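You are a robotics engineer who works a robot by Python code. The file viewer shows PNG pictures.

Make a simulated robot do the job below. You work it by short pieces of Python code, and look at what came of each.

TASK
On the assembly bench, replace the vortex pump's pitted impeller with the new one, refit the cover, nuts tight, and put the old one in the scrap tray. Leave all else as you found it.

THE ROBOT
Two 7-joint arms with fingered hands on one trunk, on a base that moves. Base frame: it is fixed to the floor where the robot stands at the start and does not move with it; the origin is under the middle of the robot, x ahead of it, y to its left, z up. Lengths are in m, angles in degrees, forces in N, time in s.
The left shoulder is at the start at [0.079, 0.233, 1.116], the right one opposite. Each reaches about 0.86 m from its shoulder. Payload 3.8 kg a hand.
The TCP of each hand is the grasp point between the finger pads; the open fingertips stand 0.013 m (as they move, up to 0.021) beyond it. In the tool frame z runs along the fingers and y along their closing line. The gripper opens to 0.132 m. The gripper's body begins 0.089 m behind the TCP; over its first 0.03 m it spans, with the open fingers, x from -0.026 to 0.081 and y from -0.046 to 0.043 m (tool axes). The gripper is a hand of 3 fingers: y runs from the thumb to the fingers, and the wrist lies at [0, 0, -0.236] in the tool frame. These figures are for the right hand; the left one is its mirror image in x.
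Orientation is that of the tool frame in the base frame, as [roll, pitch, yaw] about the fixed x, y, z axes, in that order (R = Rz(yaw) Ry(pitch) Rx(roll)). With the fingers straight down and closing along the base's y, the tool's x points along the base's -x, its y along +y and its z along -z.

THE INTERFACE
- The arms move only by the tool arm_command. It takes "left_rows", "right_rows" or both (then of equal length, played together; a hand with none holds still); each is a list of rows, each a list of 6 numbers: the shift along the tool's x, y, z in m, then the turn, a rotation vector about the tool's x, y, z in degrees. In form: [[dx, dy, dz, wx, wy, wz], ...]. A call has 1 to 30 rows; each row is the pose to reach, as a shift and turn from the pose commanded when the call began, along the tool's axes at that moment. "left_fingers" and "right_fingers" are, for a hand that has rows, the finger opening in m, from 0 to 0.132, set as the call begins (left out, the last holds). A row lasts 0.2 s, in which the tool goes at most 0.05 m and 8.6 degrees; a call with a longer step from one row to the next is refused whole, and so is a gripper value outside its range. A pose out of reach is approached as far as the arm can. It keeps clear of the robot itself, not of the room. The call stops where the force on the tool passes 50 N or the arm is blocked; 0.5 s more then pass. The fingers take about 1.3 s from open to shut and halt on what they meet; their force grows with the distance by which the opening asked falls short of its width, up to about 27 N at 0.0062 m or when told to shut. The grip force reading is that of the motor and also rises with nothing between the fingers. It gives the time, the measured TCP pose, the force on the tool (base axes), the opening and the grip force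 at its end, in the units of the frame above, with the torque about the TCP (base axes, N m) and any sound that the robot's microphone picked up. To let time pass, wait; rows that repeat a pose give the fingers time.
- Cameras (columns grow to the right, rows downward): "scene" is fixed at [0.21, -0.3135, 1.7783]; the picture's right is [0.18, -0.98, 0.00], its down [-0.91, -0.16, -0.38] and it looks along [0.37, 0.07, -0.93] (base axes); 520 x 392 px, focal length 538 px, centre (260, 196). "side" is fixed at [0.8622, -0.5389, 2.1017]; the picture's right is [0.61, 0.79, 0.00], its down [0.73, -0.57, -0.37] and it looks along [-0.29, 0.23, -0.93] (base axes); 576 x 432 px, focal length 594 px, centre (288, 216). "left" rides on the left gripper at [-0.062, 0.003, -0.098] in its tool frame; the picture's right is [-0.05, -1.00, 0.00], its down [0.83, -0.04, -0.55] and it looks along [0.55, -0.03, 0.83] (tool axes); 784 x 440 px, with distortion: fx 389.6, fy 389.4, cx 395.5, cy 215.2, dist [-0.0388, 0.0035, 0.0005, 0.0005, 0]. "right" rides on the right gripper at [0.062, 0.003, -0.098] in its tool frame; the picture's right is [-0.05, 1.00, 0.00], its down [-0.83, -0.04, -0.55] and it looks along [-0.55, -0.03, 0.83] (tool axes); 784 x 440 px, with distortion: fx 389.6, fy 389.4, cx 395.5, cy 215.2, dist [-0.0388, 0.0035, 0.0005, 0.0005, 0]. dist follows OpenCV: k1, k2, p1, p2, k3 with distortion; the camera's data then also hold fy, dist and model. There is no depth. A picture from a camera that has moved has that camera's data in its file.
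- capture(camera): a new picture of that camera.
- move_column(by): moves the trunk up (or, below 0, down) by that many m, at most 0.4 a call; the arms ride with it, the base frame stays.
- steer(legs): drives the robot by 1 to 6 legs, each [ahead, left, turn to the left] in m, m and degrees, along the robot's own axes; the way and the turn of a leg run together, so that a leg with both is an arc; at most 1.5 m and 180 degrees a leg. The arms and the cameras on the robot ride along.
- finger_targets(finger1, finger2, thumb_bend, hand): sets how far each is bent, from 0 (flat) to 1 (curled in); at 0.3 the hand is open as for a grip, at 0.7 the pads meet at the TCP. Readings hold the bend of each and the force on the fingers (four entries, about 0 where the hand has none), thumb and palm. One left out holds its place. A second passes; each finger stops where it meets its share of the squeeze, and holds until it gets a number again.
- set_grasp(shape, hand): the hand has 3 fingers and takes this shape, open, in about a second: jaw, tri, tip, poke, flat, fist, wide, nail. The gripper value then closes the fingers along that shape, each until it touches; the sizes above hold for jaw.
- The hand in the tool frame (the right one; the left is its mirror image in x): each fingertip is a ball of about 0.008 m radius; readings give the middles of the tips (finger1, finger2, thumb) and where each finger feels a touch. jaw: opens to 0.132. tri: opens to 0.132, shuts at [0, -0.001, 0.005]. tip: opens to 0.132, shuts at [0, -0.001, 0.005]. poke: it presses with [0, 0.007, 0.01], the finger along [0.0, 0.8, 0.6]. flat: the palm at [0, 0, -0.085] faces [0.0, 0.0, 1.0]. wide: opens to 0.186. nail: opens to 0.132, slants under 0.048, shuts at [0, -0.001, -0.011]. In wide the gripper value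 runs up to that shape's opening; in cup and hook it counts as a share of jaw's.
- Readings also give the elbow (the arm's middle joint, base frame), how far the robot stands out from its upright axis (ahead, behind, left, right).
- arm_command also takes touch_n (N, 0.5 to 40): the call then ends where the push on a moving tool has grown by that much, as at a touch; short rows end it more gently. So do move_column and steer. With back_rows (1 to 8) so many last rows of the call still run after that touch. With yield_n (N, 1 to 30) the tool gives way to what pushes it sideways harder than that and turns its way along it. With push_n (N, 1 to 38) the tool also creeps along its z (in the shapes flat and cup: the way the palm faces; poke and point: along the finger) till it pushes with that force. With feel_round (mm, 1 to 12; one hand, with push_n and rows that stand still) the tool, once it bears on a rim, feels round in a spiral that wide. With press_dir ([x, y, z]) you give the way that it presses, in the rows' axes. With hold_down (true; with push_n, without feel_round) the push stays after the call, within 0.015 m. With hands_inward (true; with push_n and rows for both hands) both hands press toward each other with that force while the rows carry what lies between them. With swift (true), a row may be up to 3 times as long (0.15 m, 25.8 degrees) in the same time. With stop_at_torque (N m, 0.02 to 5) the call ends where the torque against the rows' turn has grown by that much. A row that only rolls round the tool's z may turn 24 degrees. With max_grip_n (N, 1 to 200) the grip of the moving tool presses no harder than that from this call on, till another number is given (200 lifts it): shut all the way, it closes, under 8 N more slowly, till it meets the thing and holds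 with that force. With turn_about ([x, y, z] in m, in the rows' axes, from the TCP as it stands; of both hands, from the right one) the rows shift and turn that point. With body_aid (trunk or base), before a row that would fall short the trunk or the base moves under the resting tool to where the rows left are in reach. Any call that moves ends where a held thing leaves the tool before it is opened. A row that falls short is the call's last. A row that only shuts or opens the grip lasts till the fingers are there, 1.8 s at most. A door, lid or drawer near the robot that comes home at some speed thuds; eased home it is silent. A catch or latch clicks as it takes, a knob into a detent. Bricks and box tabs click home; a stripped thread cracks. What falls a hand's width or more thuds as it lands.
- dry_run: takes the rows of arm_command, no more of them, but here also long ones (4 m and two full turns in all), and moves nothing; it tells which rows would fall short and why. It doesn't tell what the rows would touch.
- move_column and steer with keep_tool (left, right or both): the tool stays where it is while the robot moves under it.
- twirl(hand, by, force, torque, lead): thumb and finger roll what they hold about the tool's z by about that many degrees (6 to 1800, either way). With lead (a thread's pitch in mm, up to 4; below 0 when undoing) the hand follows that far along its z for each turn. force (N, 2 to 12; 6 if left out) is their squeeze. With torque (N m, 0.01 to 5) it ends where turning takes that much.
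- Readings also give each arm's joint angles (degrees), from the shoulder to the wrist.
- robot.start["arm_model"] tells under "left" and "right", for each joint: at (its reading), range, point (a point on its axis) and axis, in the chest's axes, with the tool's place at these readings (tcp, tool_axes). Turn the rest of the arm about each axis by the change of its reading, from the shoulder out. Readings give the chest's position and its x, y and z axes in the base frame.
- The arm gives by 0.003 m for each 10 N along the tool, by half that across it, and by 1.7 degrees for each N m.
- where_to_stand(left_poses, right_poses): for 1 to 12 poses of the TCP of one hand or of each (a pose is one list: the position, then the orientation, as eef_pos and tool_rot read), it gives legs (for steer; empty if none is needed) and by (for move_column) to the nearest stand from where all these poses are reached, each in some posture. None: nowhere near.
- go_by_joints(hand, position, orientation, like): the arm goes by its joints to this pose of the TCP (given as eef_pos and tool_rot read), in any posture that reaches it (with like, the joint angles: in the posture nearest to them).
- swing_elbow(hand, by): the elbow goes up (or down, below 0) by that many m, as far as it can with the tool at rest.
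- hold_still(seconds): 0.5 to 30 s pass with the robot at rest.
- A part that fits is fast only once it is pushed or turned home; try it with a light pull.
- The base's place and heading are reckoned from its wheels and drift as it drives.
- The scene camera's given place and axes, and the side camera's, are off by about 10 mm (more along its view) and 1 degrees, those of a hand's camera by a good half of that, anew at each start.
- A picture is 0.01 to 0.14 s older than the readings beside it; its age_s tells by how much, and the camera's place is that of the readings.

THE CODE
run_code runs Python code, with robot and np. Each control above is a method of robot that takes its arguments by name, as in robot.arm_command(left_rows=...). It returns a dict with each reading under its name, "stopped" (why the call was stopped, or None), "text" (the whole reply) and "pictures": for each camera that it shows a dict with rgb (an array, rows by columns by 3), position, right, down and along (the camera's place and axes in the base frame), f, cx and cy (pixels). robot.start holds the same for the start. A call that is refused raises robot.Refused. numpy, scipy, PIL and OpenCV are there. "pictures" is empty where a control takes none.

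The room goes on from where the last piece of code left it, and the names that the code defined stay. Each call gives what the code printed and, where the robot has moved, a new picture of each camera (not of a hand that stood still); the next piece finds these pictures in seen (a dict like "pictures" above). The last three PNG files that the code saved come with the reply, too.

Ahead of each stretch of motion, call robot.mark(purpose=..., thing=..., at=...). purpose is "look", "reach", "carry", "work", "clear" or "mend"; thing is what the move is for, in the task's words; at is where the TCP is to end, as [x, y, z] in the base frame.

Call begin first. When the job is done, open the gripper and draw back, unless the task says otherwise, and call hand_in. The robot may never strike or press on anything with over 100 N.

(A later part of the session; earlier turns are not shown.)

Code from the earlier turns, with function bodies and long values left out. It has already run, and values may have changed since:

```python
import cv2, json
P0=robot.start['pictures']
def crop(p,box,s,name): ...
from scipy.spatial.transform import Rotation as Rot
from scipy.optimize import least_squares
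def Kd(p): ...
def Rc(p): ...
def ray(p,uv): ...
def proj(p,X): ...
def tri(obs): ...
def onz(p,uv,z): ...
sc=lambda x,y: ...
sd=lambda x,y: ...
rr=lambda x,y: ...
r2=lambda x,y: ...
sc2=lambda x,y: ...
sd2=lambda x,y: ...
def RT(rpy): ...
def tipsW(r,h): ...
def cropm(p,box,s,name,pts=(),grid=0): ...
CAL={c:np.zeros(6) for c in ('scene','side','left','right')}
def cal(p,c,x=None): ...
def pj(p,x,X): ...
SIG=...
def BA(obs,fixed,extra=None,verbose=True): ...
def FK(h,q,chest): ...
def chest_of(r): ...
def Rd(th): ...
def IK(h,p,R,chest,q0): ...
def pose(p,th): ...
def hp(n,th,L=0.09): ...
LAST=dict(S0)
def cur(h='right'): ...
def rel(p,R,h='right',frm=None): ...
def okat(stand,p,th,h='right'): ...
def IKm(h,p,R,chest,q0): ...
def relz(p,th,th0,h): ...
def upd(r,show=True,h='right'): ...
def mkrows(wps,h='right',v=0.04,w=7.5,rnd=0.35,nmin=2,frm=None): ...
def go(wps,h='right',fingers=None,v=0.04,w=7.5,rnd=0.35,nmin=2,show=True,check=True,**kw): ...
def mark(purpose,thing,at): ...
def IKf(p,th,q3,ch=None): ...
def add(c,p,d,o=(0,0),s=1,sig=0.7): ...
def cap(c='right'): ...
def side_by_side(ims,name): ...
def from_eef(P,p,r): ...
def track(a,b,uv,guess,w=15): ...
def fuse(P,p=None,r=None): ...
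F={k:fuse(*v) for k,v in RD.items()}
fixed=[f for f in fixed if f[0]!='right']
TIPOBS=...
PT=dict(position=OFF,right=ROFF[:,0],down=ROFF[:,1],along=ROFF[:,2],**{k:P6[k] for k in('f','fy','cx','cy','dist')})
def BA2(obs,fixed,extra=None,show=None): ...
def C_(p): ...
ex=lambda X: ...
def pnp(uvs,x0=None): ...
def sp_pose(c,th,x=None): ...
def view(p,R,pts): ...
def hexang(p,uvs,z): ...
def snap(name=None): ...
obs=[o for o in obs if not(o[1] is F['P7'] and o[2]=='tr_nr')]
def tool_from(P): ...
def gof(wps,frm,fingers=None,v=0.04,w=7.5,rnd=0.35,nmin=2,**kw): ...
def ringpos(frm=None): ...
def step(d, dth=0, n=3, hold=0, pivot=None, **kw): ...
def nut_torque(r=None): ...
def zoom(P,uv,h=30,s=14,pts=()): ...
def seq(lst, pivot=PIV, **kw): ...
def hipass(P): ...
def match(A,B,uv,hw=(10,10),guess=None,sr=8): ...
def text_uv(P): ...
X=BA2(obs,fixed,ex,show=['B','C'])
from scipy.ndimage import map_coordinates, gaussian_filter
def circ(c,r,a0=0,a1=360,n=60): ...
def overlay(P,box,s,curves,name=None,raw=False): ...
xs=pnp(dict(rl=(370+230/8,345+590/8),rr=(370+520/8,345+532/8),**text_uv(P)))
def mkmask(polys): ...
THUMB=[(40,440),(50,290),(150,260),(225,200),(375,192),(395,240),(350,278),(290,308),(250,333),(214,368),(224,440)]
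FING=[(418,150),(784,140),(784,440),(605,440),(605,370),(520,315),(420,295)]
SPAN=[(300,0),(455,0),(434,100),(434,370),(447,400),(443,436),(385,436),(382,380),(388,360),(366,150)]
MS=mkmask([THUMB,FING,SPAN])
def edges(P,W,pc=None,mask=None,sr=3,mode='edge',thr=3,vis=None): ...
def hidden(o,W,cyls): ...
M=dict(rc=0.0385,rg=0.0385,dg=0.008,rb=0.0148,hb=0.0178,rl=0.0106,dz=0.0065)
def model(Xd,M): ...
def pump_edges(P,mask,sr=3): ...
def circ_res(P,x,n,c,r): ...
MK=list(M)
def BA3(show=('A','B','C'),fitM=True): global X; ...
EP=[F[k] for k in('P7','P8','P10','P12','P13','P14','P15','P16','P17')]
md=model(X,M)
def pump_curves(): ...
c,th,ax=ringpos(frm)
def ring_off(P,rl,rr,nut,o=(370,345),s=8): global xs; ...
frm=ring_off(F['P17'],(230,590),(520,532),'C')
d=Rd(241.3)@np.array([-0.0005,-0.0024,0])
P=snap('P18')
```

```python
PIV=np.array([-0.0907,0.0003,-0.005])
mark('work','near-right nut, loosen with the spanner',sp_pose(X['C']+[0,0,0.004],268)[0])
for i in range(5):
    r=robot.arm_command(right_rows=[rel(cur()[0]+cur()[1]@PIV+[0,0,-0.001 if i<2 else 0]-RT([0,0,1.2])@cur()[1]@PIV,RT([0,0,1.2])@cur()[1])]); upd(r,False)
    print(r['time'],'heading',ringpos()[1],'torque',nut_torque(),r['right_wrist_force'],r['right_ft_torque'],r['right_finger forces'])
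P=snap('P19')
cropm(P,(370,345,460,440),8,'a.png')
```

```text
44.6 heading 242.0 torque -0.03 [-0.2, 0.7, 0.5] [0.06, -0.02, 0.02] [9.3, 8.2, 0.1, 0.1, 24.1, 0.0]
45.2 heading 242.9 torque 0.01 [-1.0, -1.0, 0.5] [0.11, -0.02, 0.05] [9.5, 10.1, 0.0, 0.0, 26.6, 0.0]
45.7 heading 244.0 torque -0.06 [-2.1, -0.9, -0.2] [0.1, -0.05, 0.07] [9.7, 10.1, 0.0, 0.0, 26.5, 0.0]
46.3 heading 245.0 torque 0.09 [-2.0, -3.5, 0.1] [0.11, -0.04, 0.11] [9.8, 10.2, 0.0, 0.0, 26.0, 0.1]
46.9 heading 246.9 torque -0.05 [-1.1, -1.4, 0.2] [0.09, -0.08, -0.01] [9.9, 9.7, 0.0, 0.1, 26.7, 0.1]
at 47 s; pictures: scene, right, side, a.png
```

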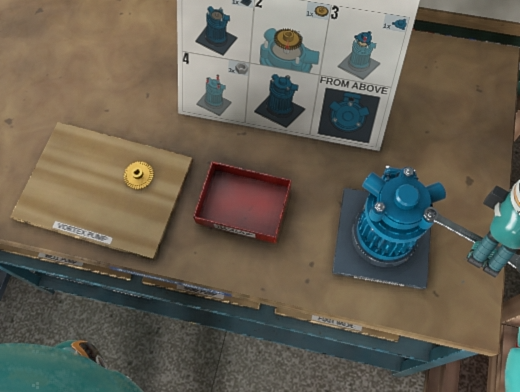

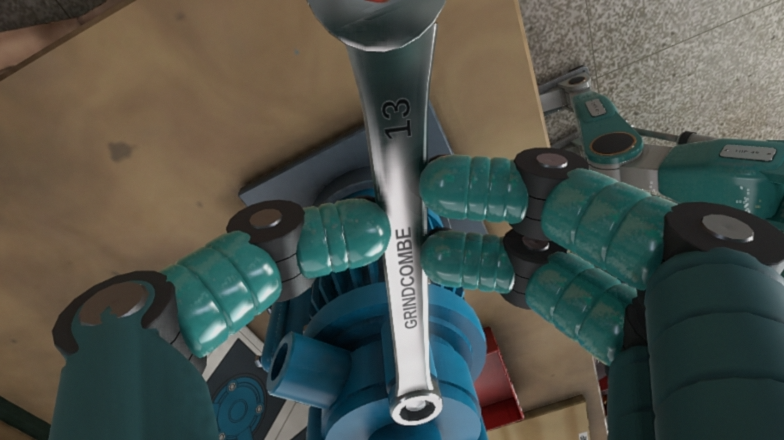

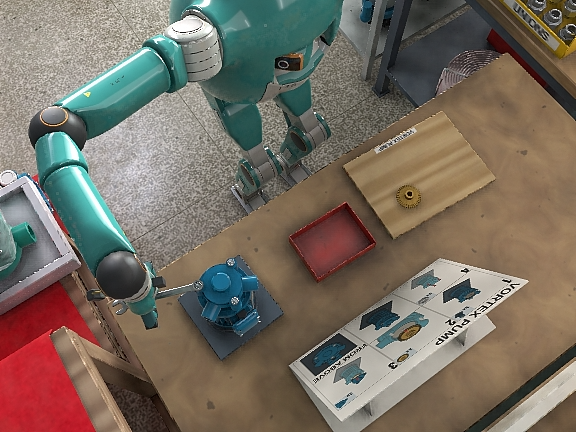

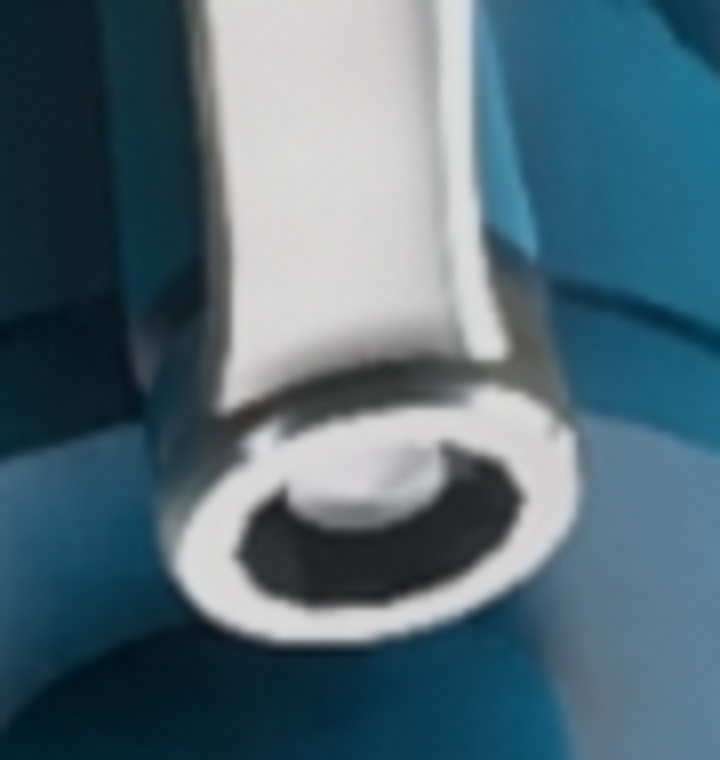

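```python
r=step([0.0002,0.0003,0.0002],10,n=3,pivot=PIV); print('heading',ringpos()[1],'torque',nut_torque())
r=step([0,0,0.0002],11,n=3,pivot=PIV); print('heading',ringpos()[1],'torque',nut_torque())
for c,th in [((0.585,-0.49,1.034),295),((0.58,-0.485,1.034),290),((0.575,-0.48,1.036),295)]:
    p,R=sp_pose(c,th); print(view(p,R,[X[k] for k in 'ABC']))
```

```text
t 47.7 stop None | eef_pos=[0.5081, -0.5848, 1.0024] tool_rot=[174.1, -0.7, -104.4] wrist_force=[-1.2, -3.6, 0.5] ft_torque=[0.05, -0.03, 0.0] grip_width=0.0055 grasp_force=19.7
    right joints allow a turn about the tool's z of: [160.0, -180.0]
heading 256.3 torque -0.02
t 48.7 stop None | eef_pos=[0.5269, -0.5877, 1.0029] tool_rot=[174.0, -0.5, -93.0] wrist_force=[-0.9, -2.4, 0.2] ft_torque=[0.04, -0.01, 0.03] grip_width=0.0055 grasp_force=19.7
    right joints allow a turn about the tool's z of: [170.0, -170.0]
heading 267.7 torque -0.04
[[356.9872 398.0382]
 [443.63   444.5788]
 [509.7387 359.5493]]
[[353.8248 393.1138]
 [451.1512 435.5849]
 [508.5912 345.7174]]
[[342.7167 379.704 ]
 [434.5524 431.172 ]
 [501.235  340.5061]]
at 49 s; pictures: scene, right, side
```

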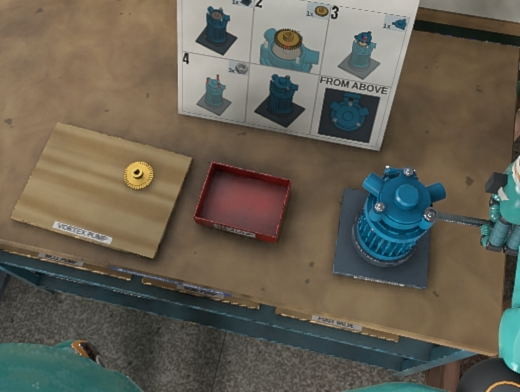

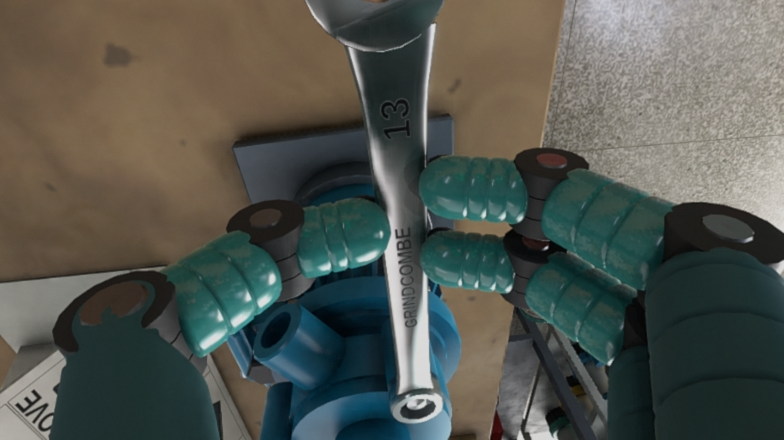

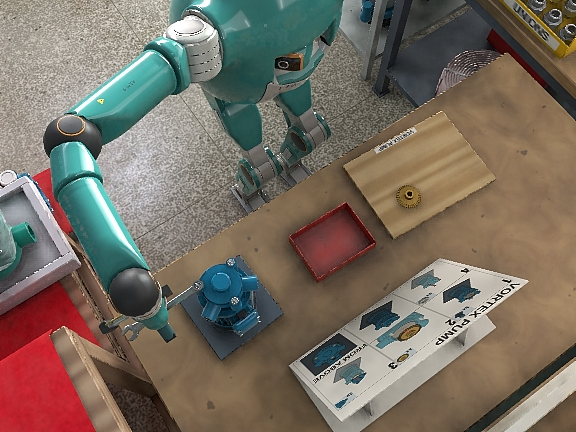

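```python
c,th,_=ringpos()
mark('reach','far nut, with the spanner',sp_pose(X['A']+[0,0,0.004],300.5)[0])
xs=np.r_[-0.0907,0.0003,-0.009,np.radians([8.0,1.2,-0.7])]
p,R=cur()
r=go([(p+[0,0,0.02],R),sp_pose((0.578,-0.474,1.032),299)],v=0.014,w=6)
print(r['right_joint angles'])
P=snap('P20'); uv=proj(C_(P),[X[k] for k in 'ABC'])
side_by_side([zoom(P,uv[0],pts=uv),zoom(P,uv[2],pts=uv)],'a.png')
cropm(P,(370,345,460,440),8,'b.png')
```

```text
t 51.2 stop None | eef_pos=[0.6191, -0.5532, 1.0197] tool_rot=[171.9, 0.7, -61.8] wrist_force=[-0.4, 0.0, -0.9] ft_torque=[0.01, 0.01, 0.04] grip_width=0.0055 grasp_force=19.6
    right joints allow a turn about the tool's z of: [210.0, -130.0]
[129.7, 80.7, -110.6, 48.4, -69.7, 100.4, -37.6]
origin 325 342 scale 14
origin 489 313 scale 14
at 51 s; pictures: scene, right, side, a.png, b.png
```

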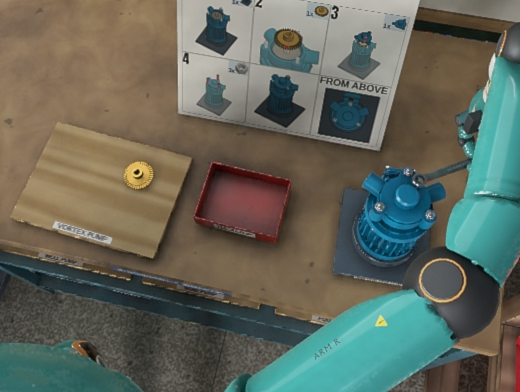

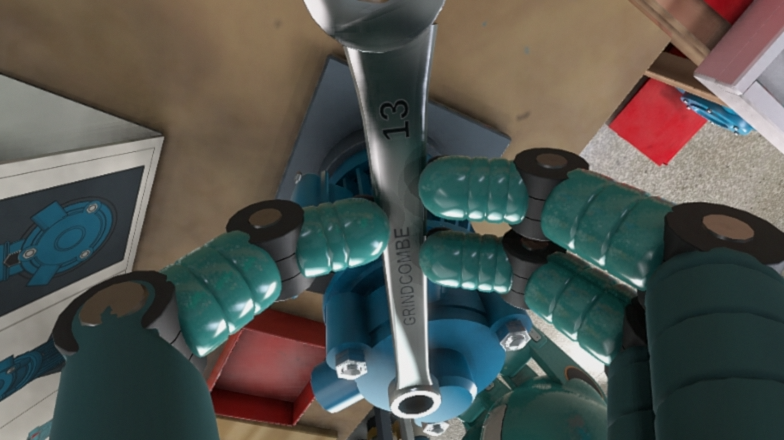

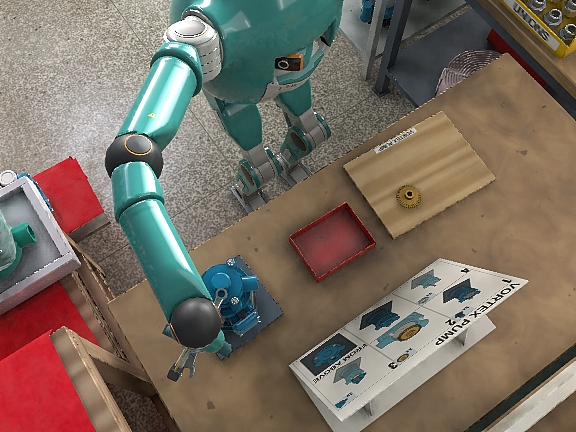

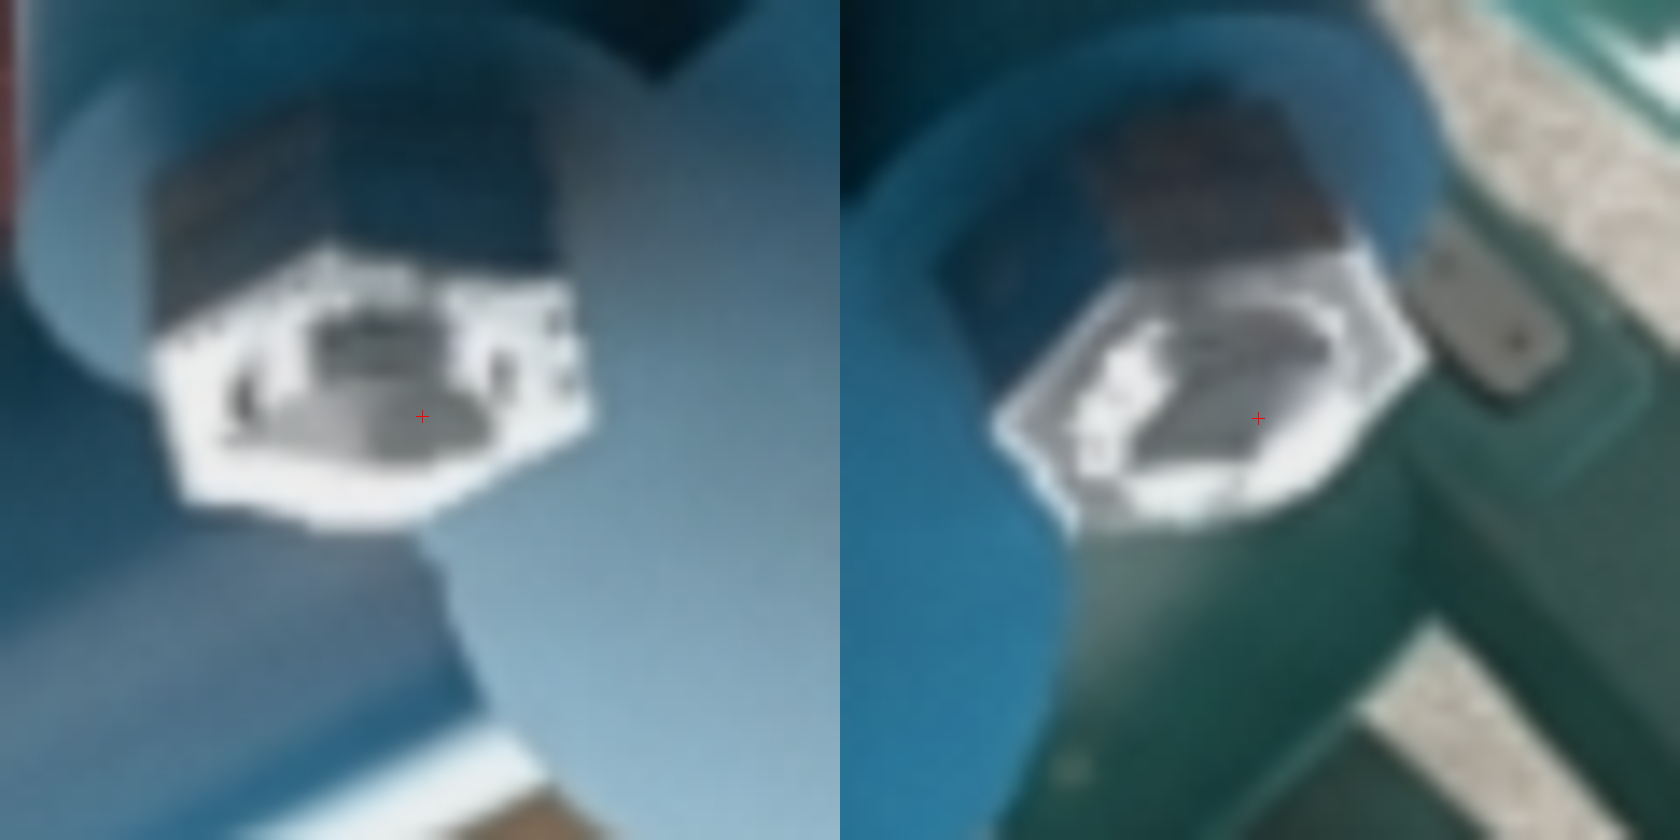

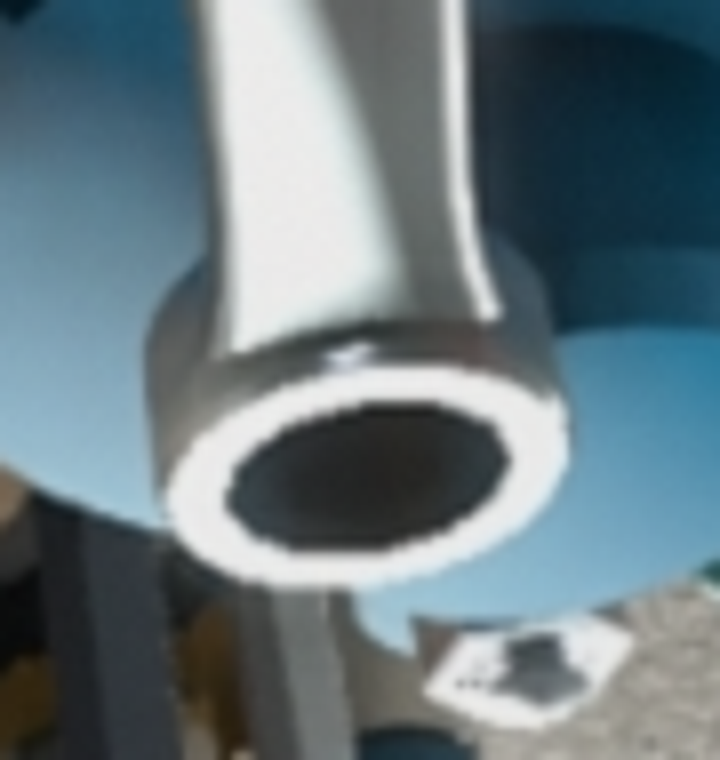

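```python
P=F['P20']
VA=[(325+a/14,342+b/14) for a,b in [(330,245),(570,280),(595,425),(415,528),(185,495),(152,350)]]
VC=[(489+a/14,313+b/14) for a,b in [(280,275),(520,242),(590,360),(462,490),(232,535),(152,420)]]
add('right',P,dict(A=np.mean(VA,0),C=np.mean(VC,0)),sig=0.3); add('right',P,dict(B=(370+530/8,345+668/8)),sig=0.7)
P['h']=np.array([0.0015,0.0012,0,0,0,0]); BA3(); EP.append(P); pump_edges(P,MS,2.5); BA3(); print(P['h'][:3]*1000,np.degrees(P['h'][3:]))
print(hexang(C_(P),VA,X['A'][2]),hexang(C_(P),VC,X['C'][2]))
frm=ring_off(P,(224,500),(512,458),'A')
```

```text
right [-4.6467  0.2423  1.6323] [-0.1008  0.4552  0.0894] {'rc': 38.23, 'rg': 39.23, 'dg': 7.03, 'rb': 15.14, 'hb': 18.1, 'rl': 10.94, 'dz': 6.33}
{'A': array([ 0.598 , -0.4595,  1.0067]), 'B': array([ 0.532 , -0.4205,  1.0066]), 'C': array([ 0.5313, -0.4971,  1.0066])}
right [-4.6739  0.285   1.7212] [-0.09    0.4631  0.1088] {'rc': 38.23, 'rg': 39.2, 'dg': 7.04, 'rb': 15.15, 'hb': 18.11, 'rl': 10.98, 'dz': 6.34}
{'A': array([ 0.598 , -0.4596,  1.0067]), 'B': array([ 0.5322, -0.4205,  1.0065]), 'C': array([ 0.5313, -0.4971,  1.0065])}
[0.5123 0.5387 0.0147] [-0.0101  0.0968  0.0104]
(array([ 0.5978, -0.4596,  1.0067]), np.float64(59.98168422327207), np.float64(0.007750386546978411)) (array([ 0.5312, -0.4971,  1.0065]), np.float64(27.23404154993025), np.float64(0.007763487100695249))
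pnp [-91.2682   0.4249  -7.4731] [ 6.5312  1.773  -1.1743] [ 0.4 -0.1 -0.5  0.1  0.5  0.1 -0.3  0.   0.  -0.1]
   ring top z 1.0287 heading 299.5 tilt [1.  1.7] offset along handle / sideways (mm) [ 1.23 25.34]
at 51 s; pictures: none, as the robot has not moved
```

```python
nA=X['A'].copy()
r=gof([sp_pose(nA+[0,0,0.02],300.2),sp_pose(nA+[0,0,0.0135],300.2)],frm,v=0.012)
def locate(P,mask=MS,h0=None):
    # pose of this picture from the pump's rims alone
    md=model(X,M); hs=np.array([.0008]*3+[np.radians(.1)]*3); P['h']=np.zeros(6) if h0 is None else np.array(h0,float)
    for sr in (5,2.5):
        pump_edges(P,mask,sr)
        s=least_squares(lambda h:np.concatenate([h/hs]+[circ_res(P,CAL['right']+h,n,*md[k])/0.6 for k,n in P['E'].items()]),P['h'],x_scale=0.001,loss='soft_l1'); P['h']=s.x
    print('h',np.round(P['h'][:3]*1000,1),{k:(len(n),round(float(np.median(np.abs(circ_res(P,CAL['right']+P['h'],n,*md[k])))),2)) for k,n in P['E'].items()})
P=snap('P21'); locate(P)
overlay(P,(370,345,460,440),8,pump_curves(),'a.png'); overlay(P,(330,300,600,440),5,pump_curves(),'b.png')
```

```text
t 52.6 stop None | eef_pos=[0.6425, -0.5386, 1.011] tool_rot=[173.6, 1.6, -61.3] wrist_force=[-0.4, -0.8, -0.7] ft_torque=[0.01, -0.01, 0.02] grip_width=0.0055 grasp_force=19.5
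    right joints allow a turn about the tool's z of: [210.0, -130.0]
h [ 1.  -0.   0.4] {'rim': (42, 0.11), 'groove': (7, 0.19), 'boss': (47, 0.18), 'lugB': (7, 0.25)}
at 53 s; pictures: scene, right, side, a.png, b.png
```

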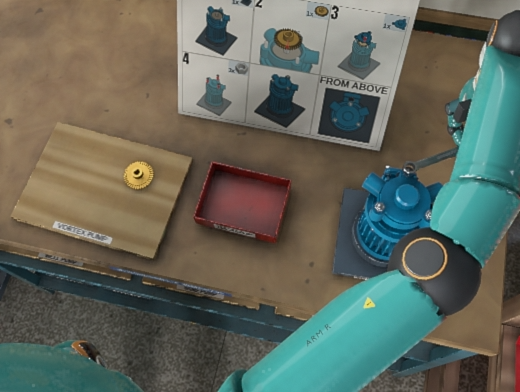

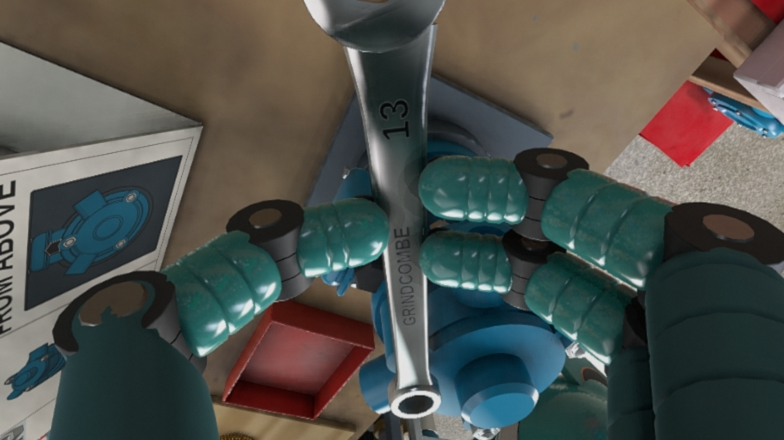

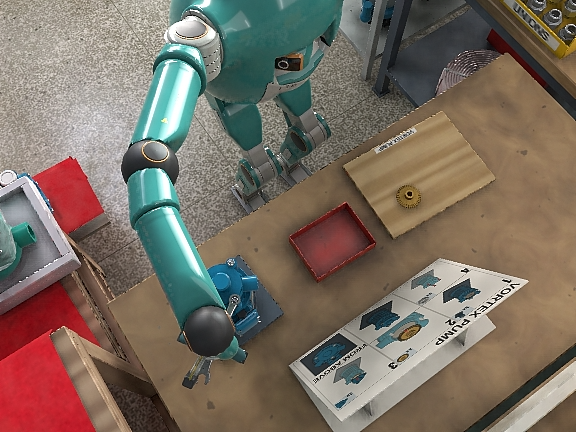

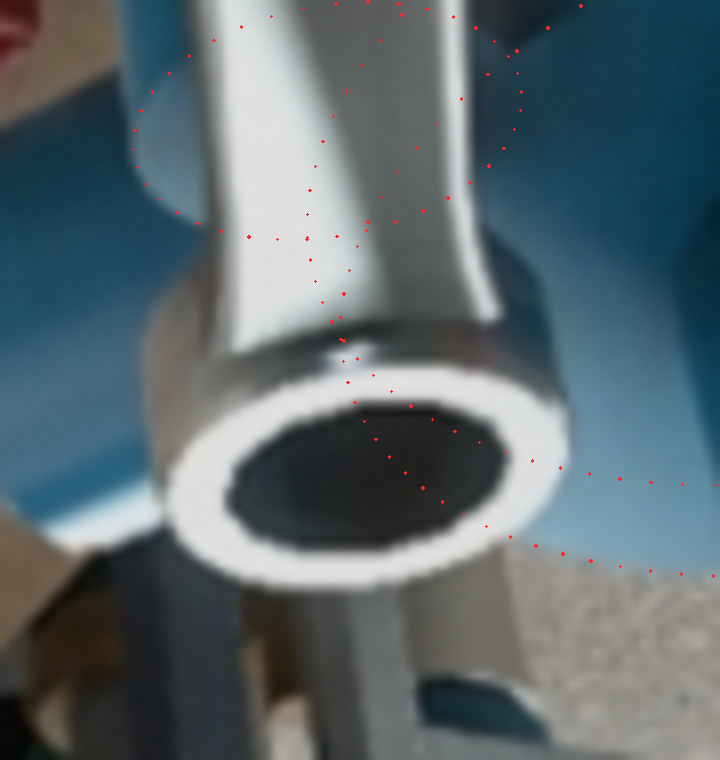

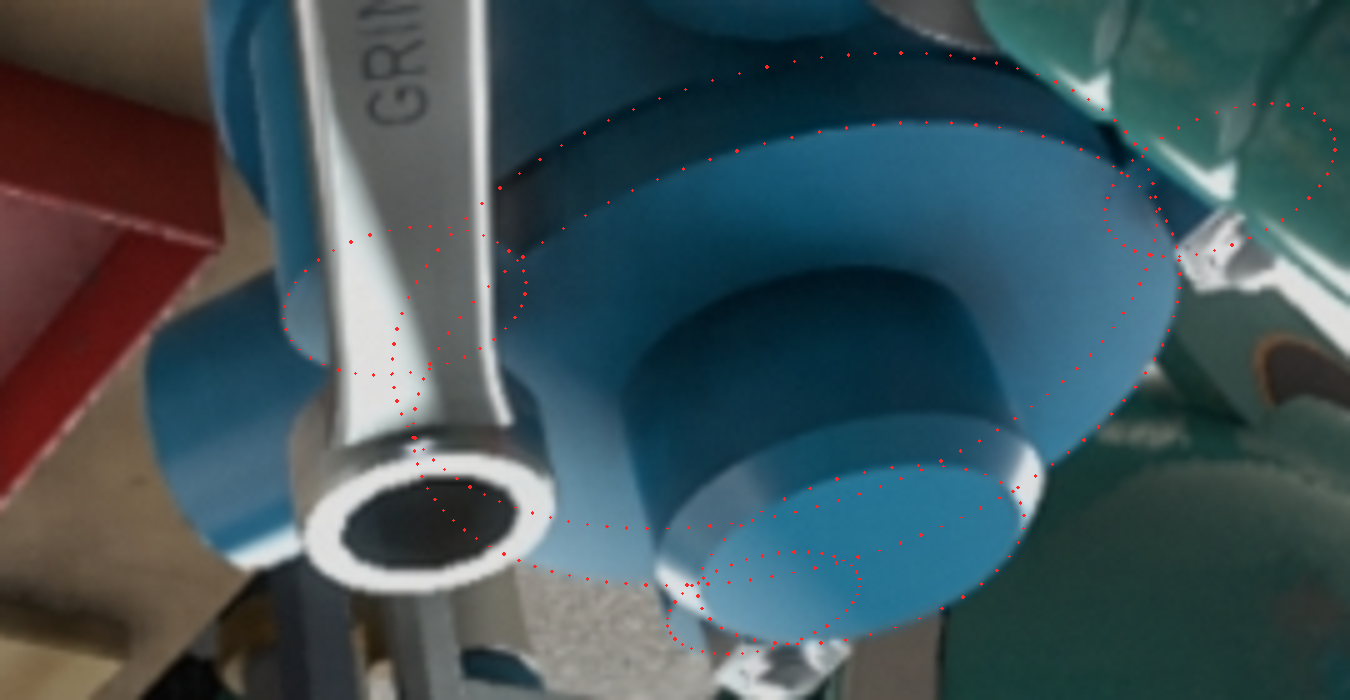

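```python
ring_off(F['P10'],(210,540),(497,508),'B'); ring_off(F['P12'],(195,545),(485,510),'B')
frm=ring_off(F['P21'],(224,500),(510,458),'A')
```

```text
pnp [-91.4069  -0.4191  -9.7418] [ 4.8237  0.3558 -0.707 ] [-0.7  0.1  0.6 -0.1  0.3  0.1 -0.1 -0.3  0.   0.2]
   ring top z 1.0116 heading 180.4 tilt [-0.9  3. ] offset along handle / sideways (mm) [0.44 0.02]
pnp [-91.4613  -1.0868  -9.8679] [ 5.5911  0.2386 -0.2427] [ 0.1 -0.1  0.  -0.  -0.2  0.4 -0.  -0.3  0.1  0.1]
   ring top z 1.0113 heading 216.7 tilt [-1.1  2.1] offset along handle / sideways (mm) [ 0.22 -0.09]
pnp [-91.4069   0.3823  -7.3907] [ 6.6067  1.6527 -1.1477] [ 0.1 -0.  -0.1  0.   0.1  0.1 -0.2 -0.   0.1 -0. ]
   ring top z 1.0209 heading 300.0 tilt [ 0.  -0.1] offset along handle / sideways (mm) [ 0.24 -1.21]
at 53 s; pictures: none, as the robot has not moved
```

```python
PIV=np.array([-0.0914,0.0,-0.004])
d=Rd(300)@np.array([0.0,0.0012,0])
r=seq([(d+[0,0,-z],0) for z in (0.002,0.004,0.006,0.008,0.0097)],pivot=PIV,touch_n=2.5)
P=snap('P22'); locate(P,h0=F['P21']['h'])
overlay(P,(370,345,460,440),8,pump_curves(),'a.png')
```

```text
t 54.4 stop stopped in row 5 (right hand): the force on the tool changed by as much as was asked; the commanded pose now lies on the row's line, as far along as the tool got | eef_pos=[0.6407, -0.5402, 0.9998] tool_rot=[173.6, 1.6, -61.3] wrist_force=[0.6, -0.7, -1.3] ft_torque=[0.01, -0.01, 0.01] grip_width=0.0056 grasp_force=20.1
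    right joints allow a turn about the tool's z of: [210.0, -130.0] / stopped in row 5 (right hand): the force on the tool changed by as much as was asked; the commanded pose now lies on the row's line, as far along as the tool got
h [0.4 1.  0.1] {'rim': (48, 0.04), 'groove': (11, 0.06), 'boss': (25, 0.19)}
at 54 s; pictures: scene, right, side, a.png
```

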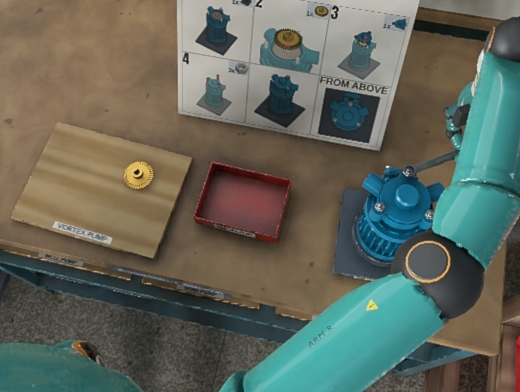

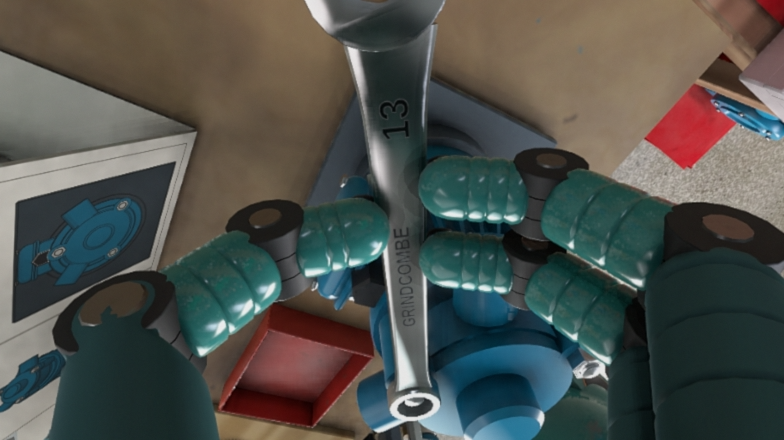

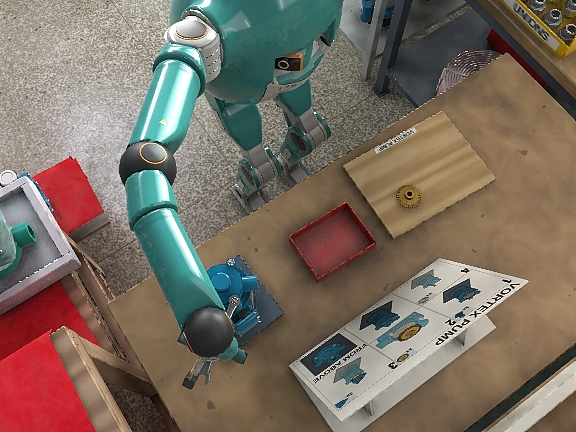

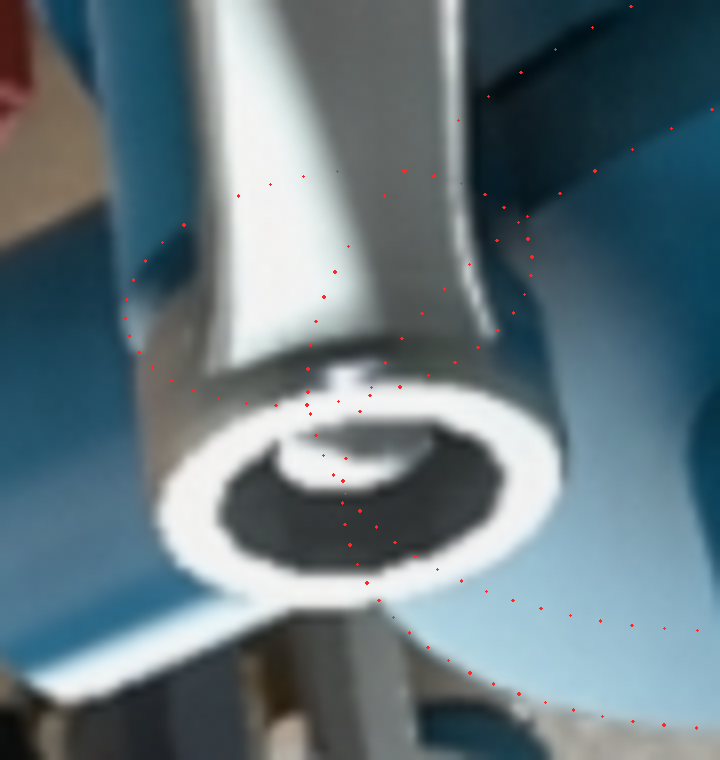

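```python
mark('work','far nut, loosen with the spanner',sp_pose(X['A']+[0,0,0.004],322)[0])
p,R=cur(); rows=[rel(p+R@PIV+[0,0,-0.0005]-RT([0,0,a])@R@PIV,RT([0,0,a])@R) for a in (2,5,9,13,17,20,22)]
print(robot.dry_run(right_rows=rows)['text'].split('\n')[0])
r=upd(robot.arm_command(right_rows=rows,touch_n=4)); print(ringpos(),nut_torque(),r['right_joint angles'])
```

```text
every row is in reach
t 55.6 stop stopped in row 3 (right hand): the force on the tool changed by as much as was asked; the commanded pose now lies on the row's line, as far along as the tool got | eef_pos=[0.646, -0.5363, 0.9998] tool_rot=[173.6, 1.6, -56.7] wrist_force=[1.2, 0.3, -1.3] ft_torque=[-0.02, -0.02, -0.05] grip_width=0.0057 grasp_force=20.3
    right joints allow a turn about the tool's z of: [220.0, -130.0] / stopped in row 3 (right hand): the force on the tool changed by as much as was asked; the commanded pose now lies on the row's line, as far along as the tool got
(array([ 0.5963, -0.4599,  1.0097]), 304.5, array([ 0.0031,  0.0024, -1.    ])) 0.06 [125.2, 76.1, -108.1, 43.3, -67.8, 98.1, -43.0]
at 56 s; pictures: scene, right, side
```

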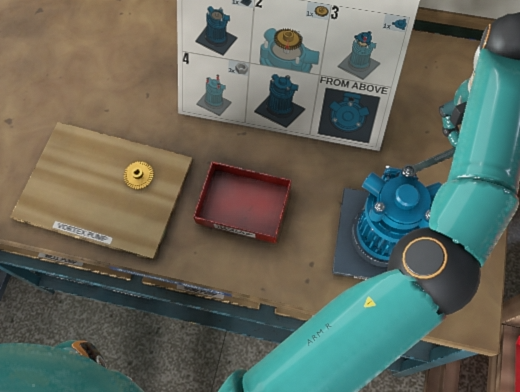

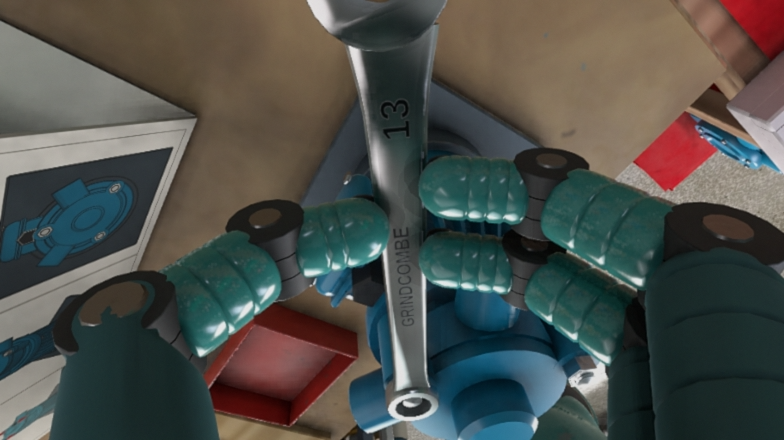

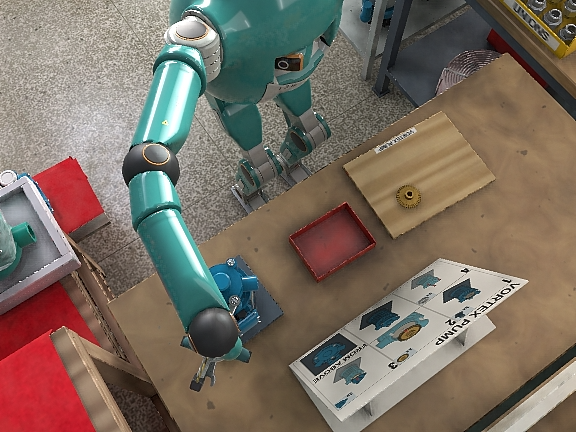

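```python
p,R=cur(); rows=[rel(p+R@PIV-RT([0,0,a])@R@PIV,RT([0,0,a])@R) for a in (2,5,9,13,16,18)]
r=upd(robot.arm_command(right_rows=rows,touch_n=4)); print(ringpos(),nut_torque(),r['right_joint angles'])
```

```text
t 57.0 stop stopped in row 4 (right hand): the force on the tool changed by as much as was asked; the commanded pose now lies on the row's line, as far along as the tool got | eef_pos=[0.6561, -0.5299, 1.0007] tool_rot=[173.5, 1.5, -50.1] wrist_force=[1.4, -0.6, -0.4] ft_torque=[0.02, -0.05, -0.03] grip_width=0.0058 grasp_force=20.1
    right joints allow a turn about the tool's z of: [220.0, -120.0] / stopped in row 4 (right hand): the force on the tool changed by as much as was asked; the commanded pose now lies on the row's line, as far along as the tool got
(array([ 0.598 , -0.4597,  1.0105]), 311.1, array([ 0.0026,  0.0003, -1.    ])) 0.03 [124.8, 74.4, -107.1, 42.0, -68.7, 98.1, -49.3]
at 57 s; pictures: scene, right, side
```

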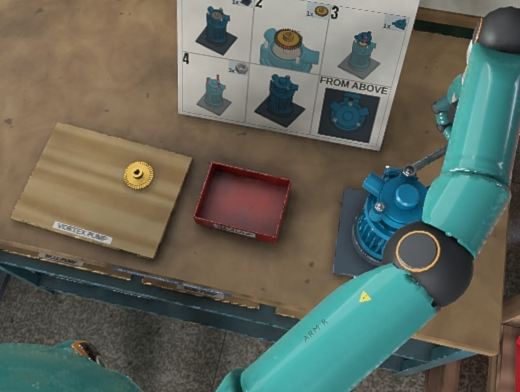

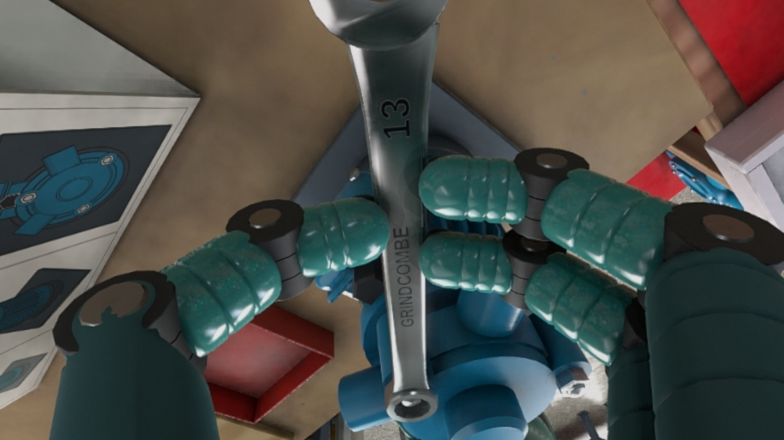

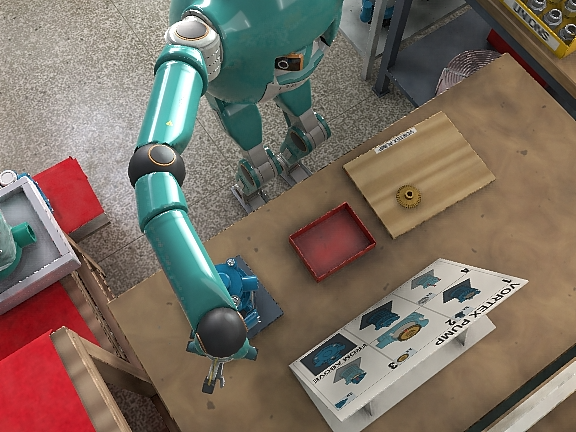

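```python
r=step([0,0,0.0002],12,n=3,pivot=PIV); print(ringpos(),nut_torque())
p,R=cur()
pS=sp_pose((0.615,-0.61,0.835),182)
mark('carry','spanner, laid by on the bench',sp_pose((0.615,-0.61,0.81),182)[0])
r=go([(p+[0,0,0.03],R),sp_pose((0.605,-0.53,1.045),255),sp_pose((0.615,-0.61,0.98),195),pS],v=0.035,w=8)
print(r['right_joint angles'],r['right_elbow'])
```

```text
t 58.0 stop None | eef_pos=[0.6677, -0.517, 1.001] tool_rot=[173.5, 1.5, -37.8] wrist_force=[2.7, -0.9, -0.3] ft_torque=[-0.04, 0.03, -0.06] grip_width=0.0058 grasp_force=20.0
    right joints allow a turn about the tool's z of: [230.0, -110.0]
(array([ 0.5959, -0.4608,  1.0108]), 323.4, array([ 0.0025,  0.0008, -1.    ])) 0.03
t 62.9 stop None | eef_pos=[0.5245, -0.6105, 0.8233] tool_rot=[173.1, 1.5, -179.1] wrist_force=[-0.2, -0.4, 0.2] ft_torque=[0.0, 0.03, -0.01] grip_width=0.0048 grasp_force=20.0
    right joints allow a turn about the tool's z of: [100.0, -240.0]
[111.1, 100.3, -120.6, 70.9, -53.1, 64.2, 68.7] [0.2644, -0.5363, 1.1773]
at 63 s; pictures: scene, right, side
```

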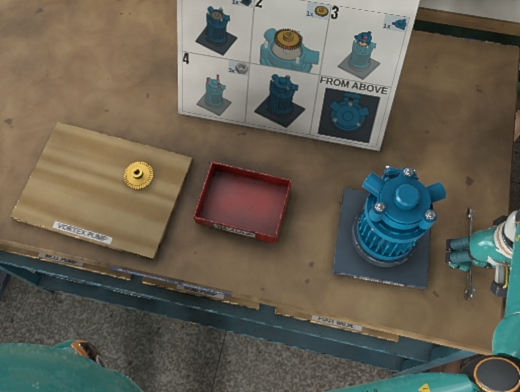

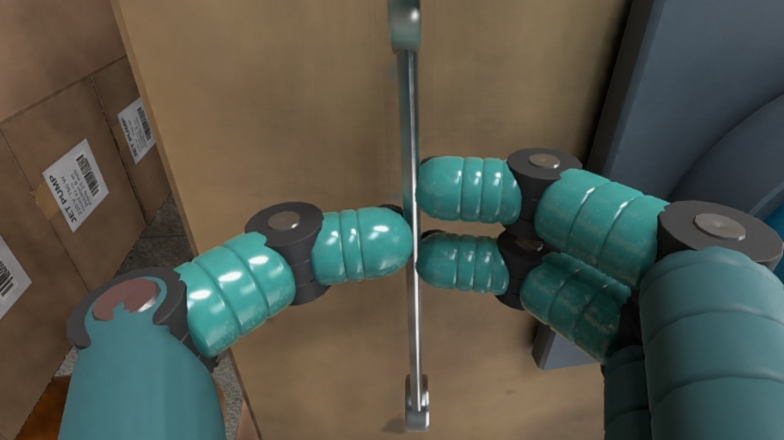

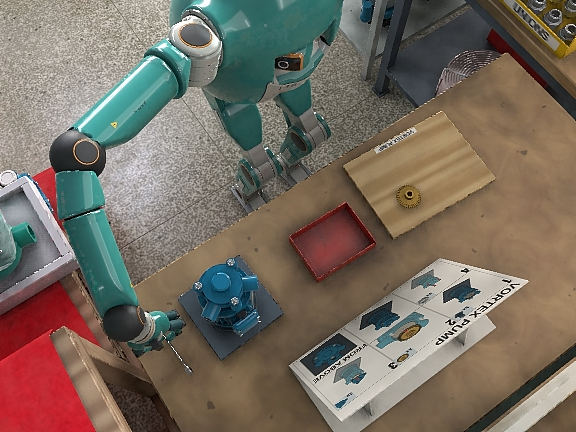

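```python
P=snap('P23')
side_by_side([cropm(P,(370,0,450,220),6,None),cropm(P,(370,220,450,440),6,None),cropm(cap('scene'),(445,200,495,310),12,None)],'a.png')
side_by_side([cropm(cap('side'),(140,315,210,385),12,None),cropm(P0['side'],(405,120,475,190),12,None)],'b.png')
print(LAST['right_fingertips'],LAST['right_finger forces'])
```

```text
[[0.0123, 0.0084, -0.0125], [-0.0117, 0.008, -0.0109], [-0.0002, -0.0092, -0.0169]] [5.4, 6.6, 0.0, 0.1, 12.4, 0.1]
at 63 s; pictures: a.png, b.png
```

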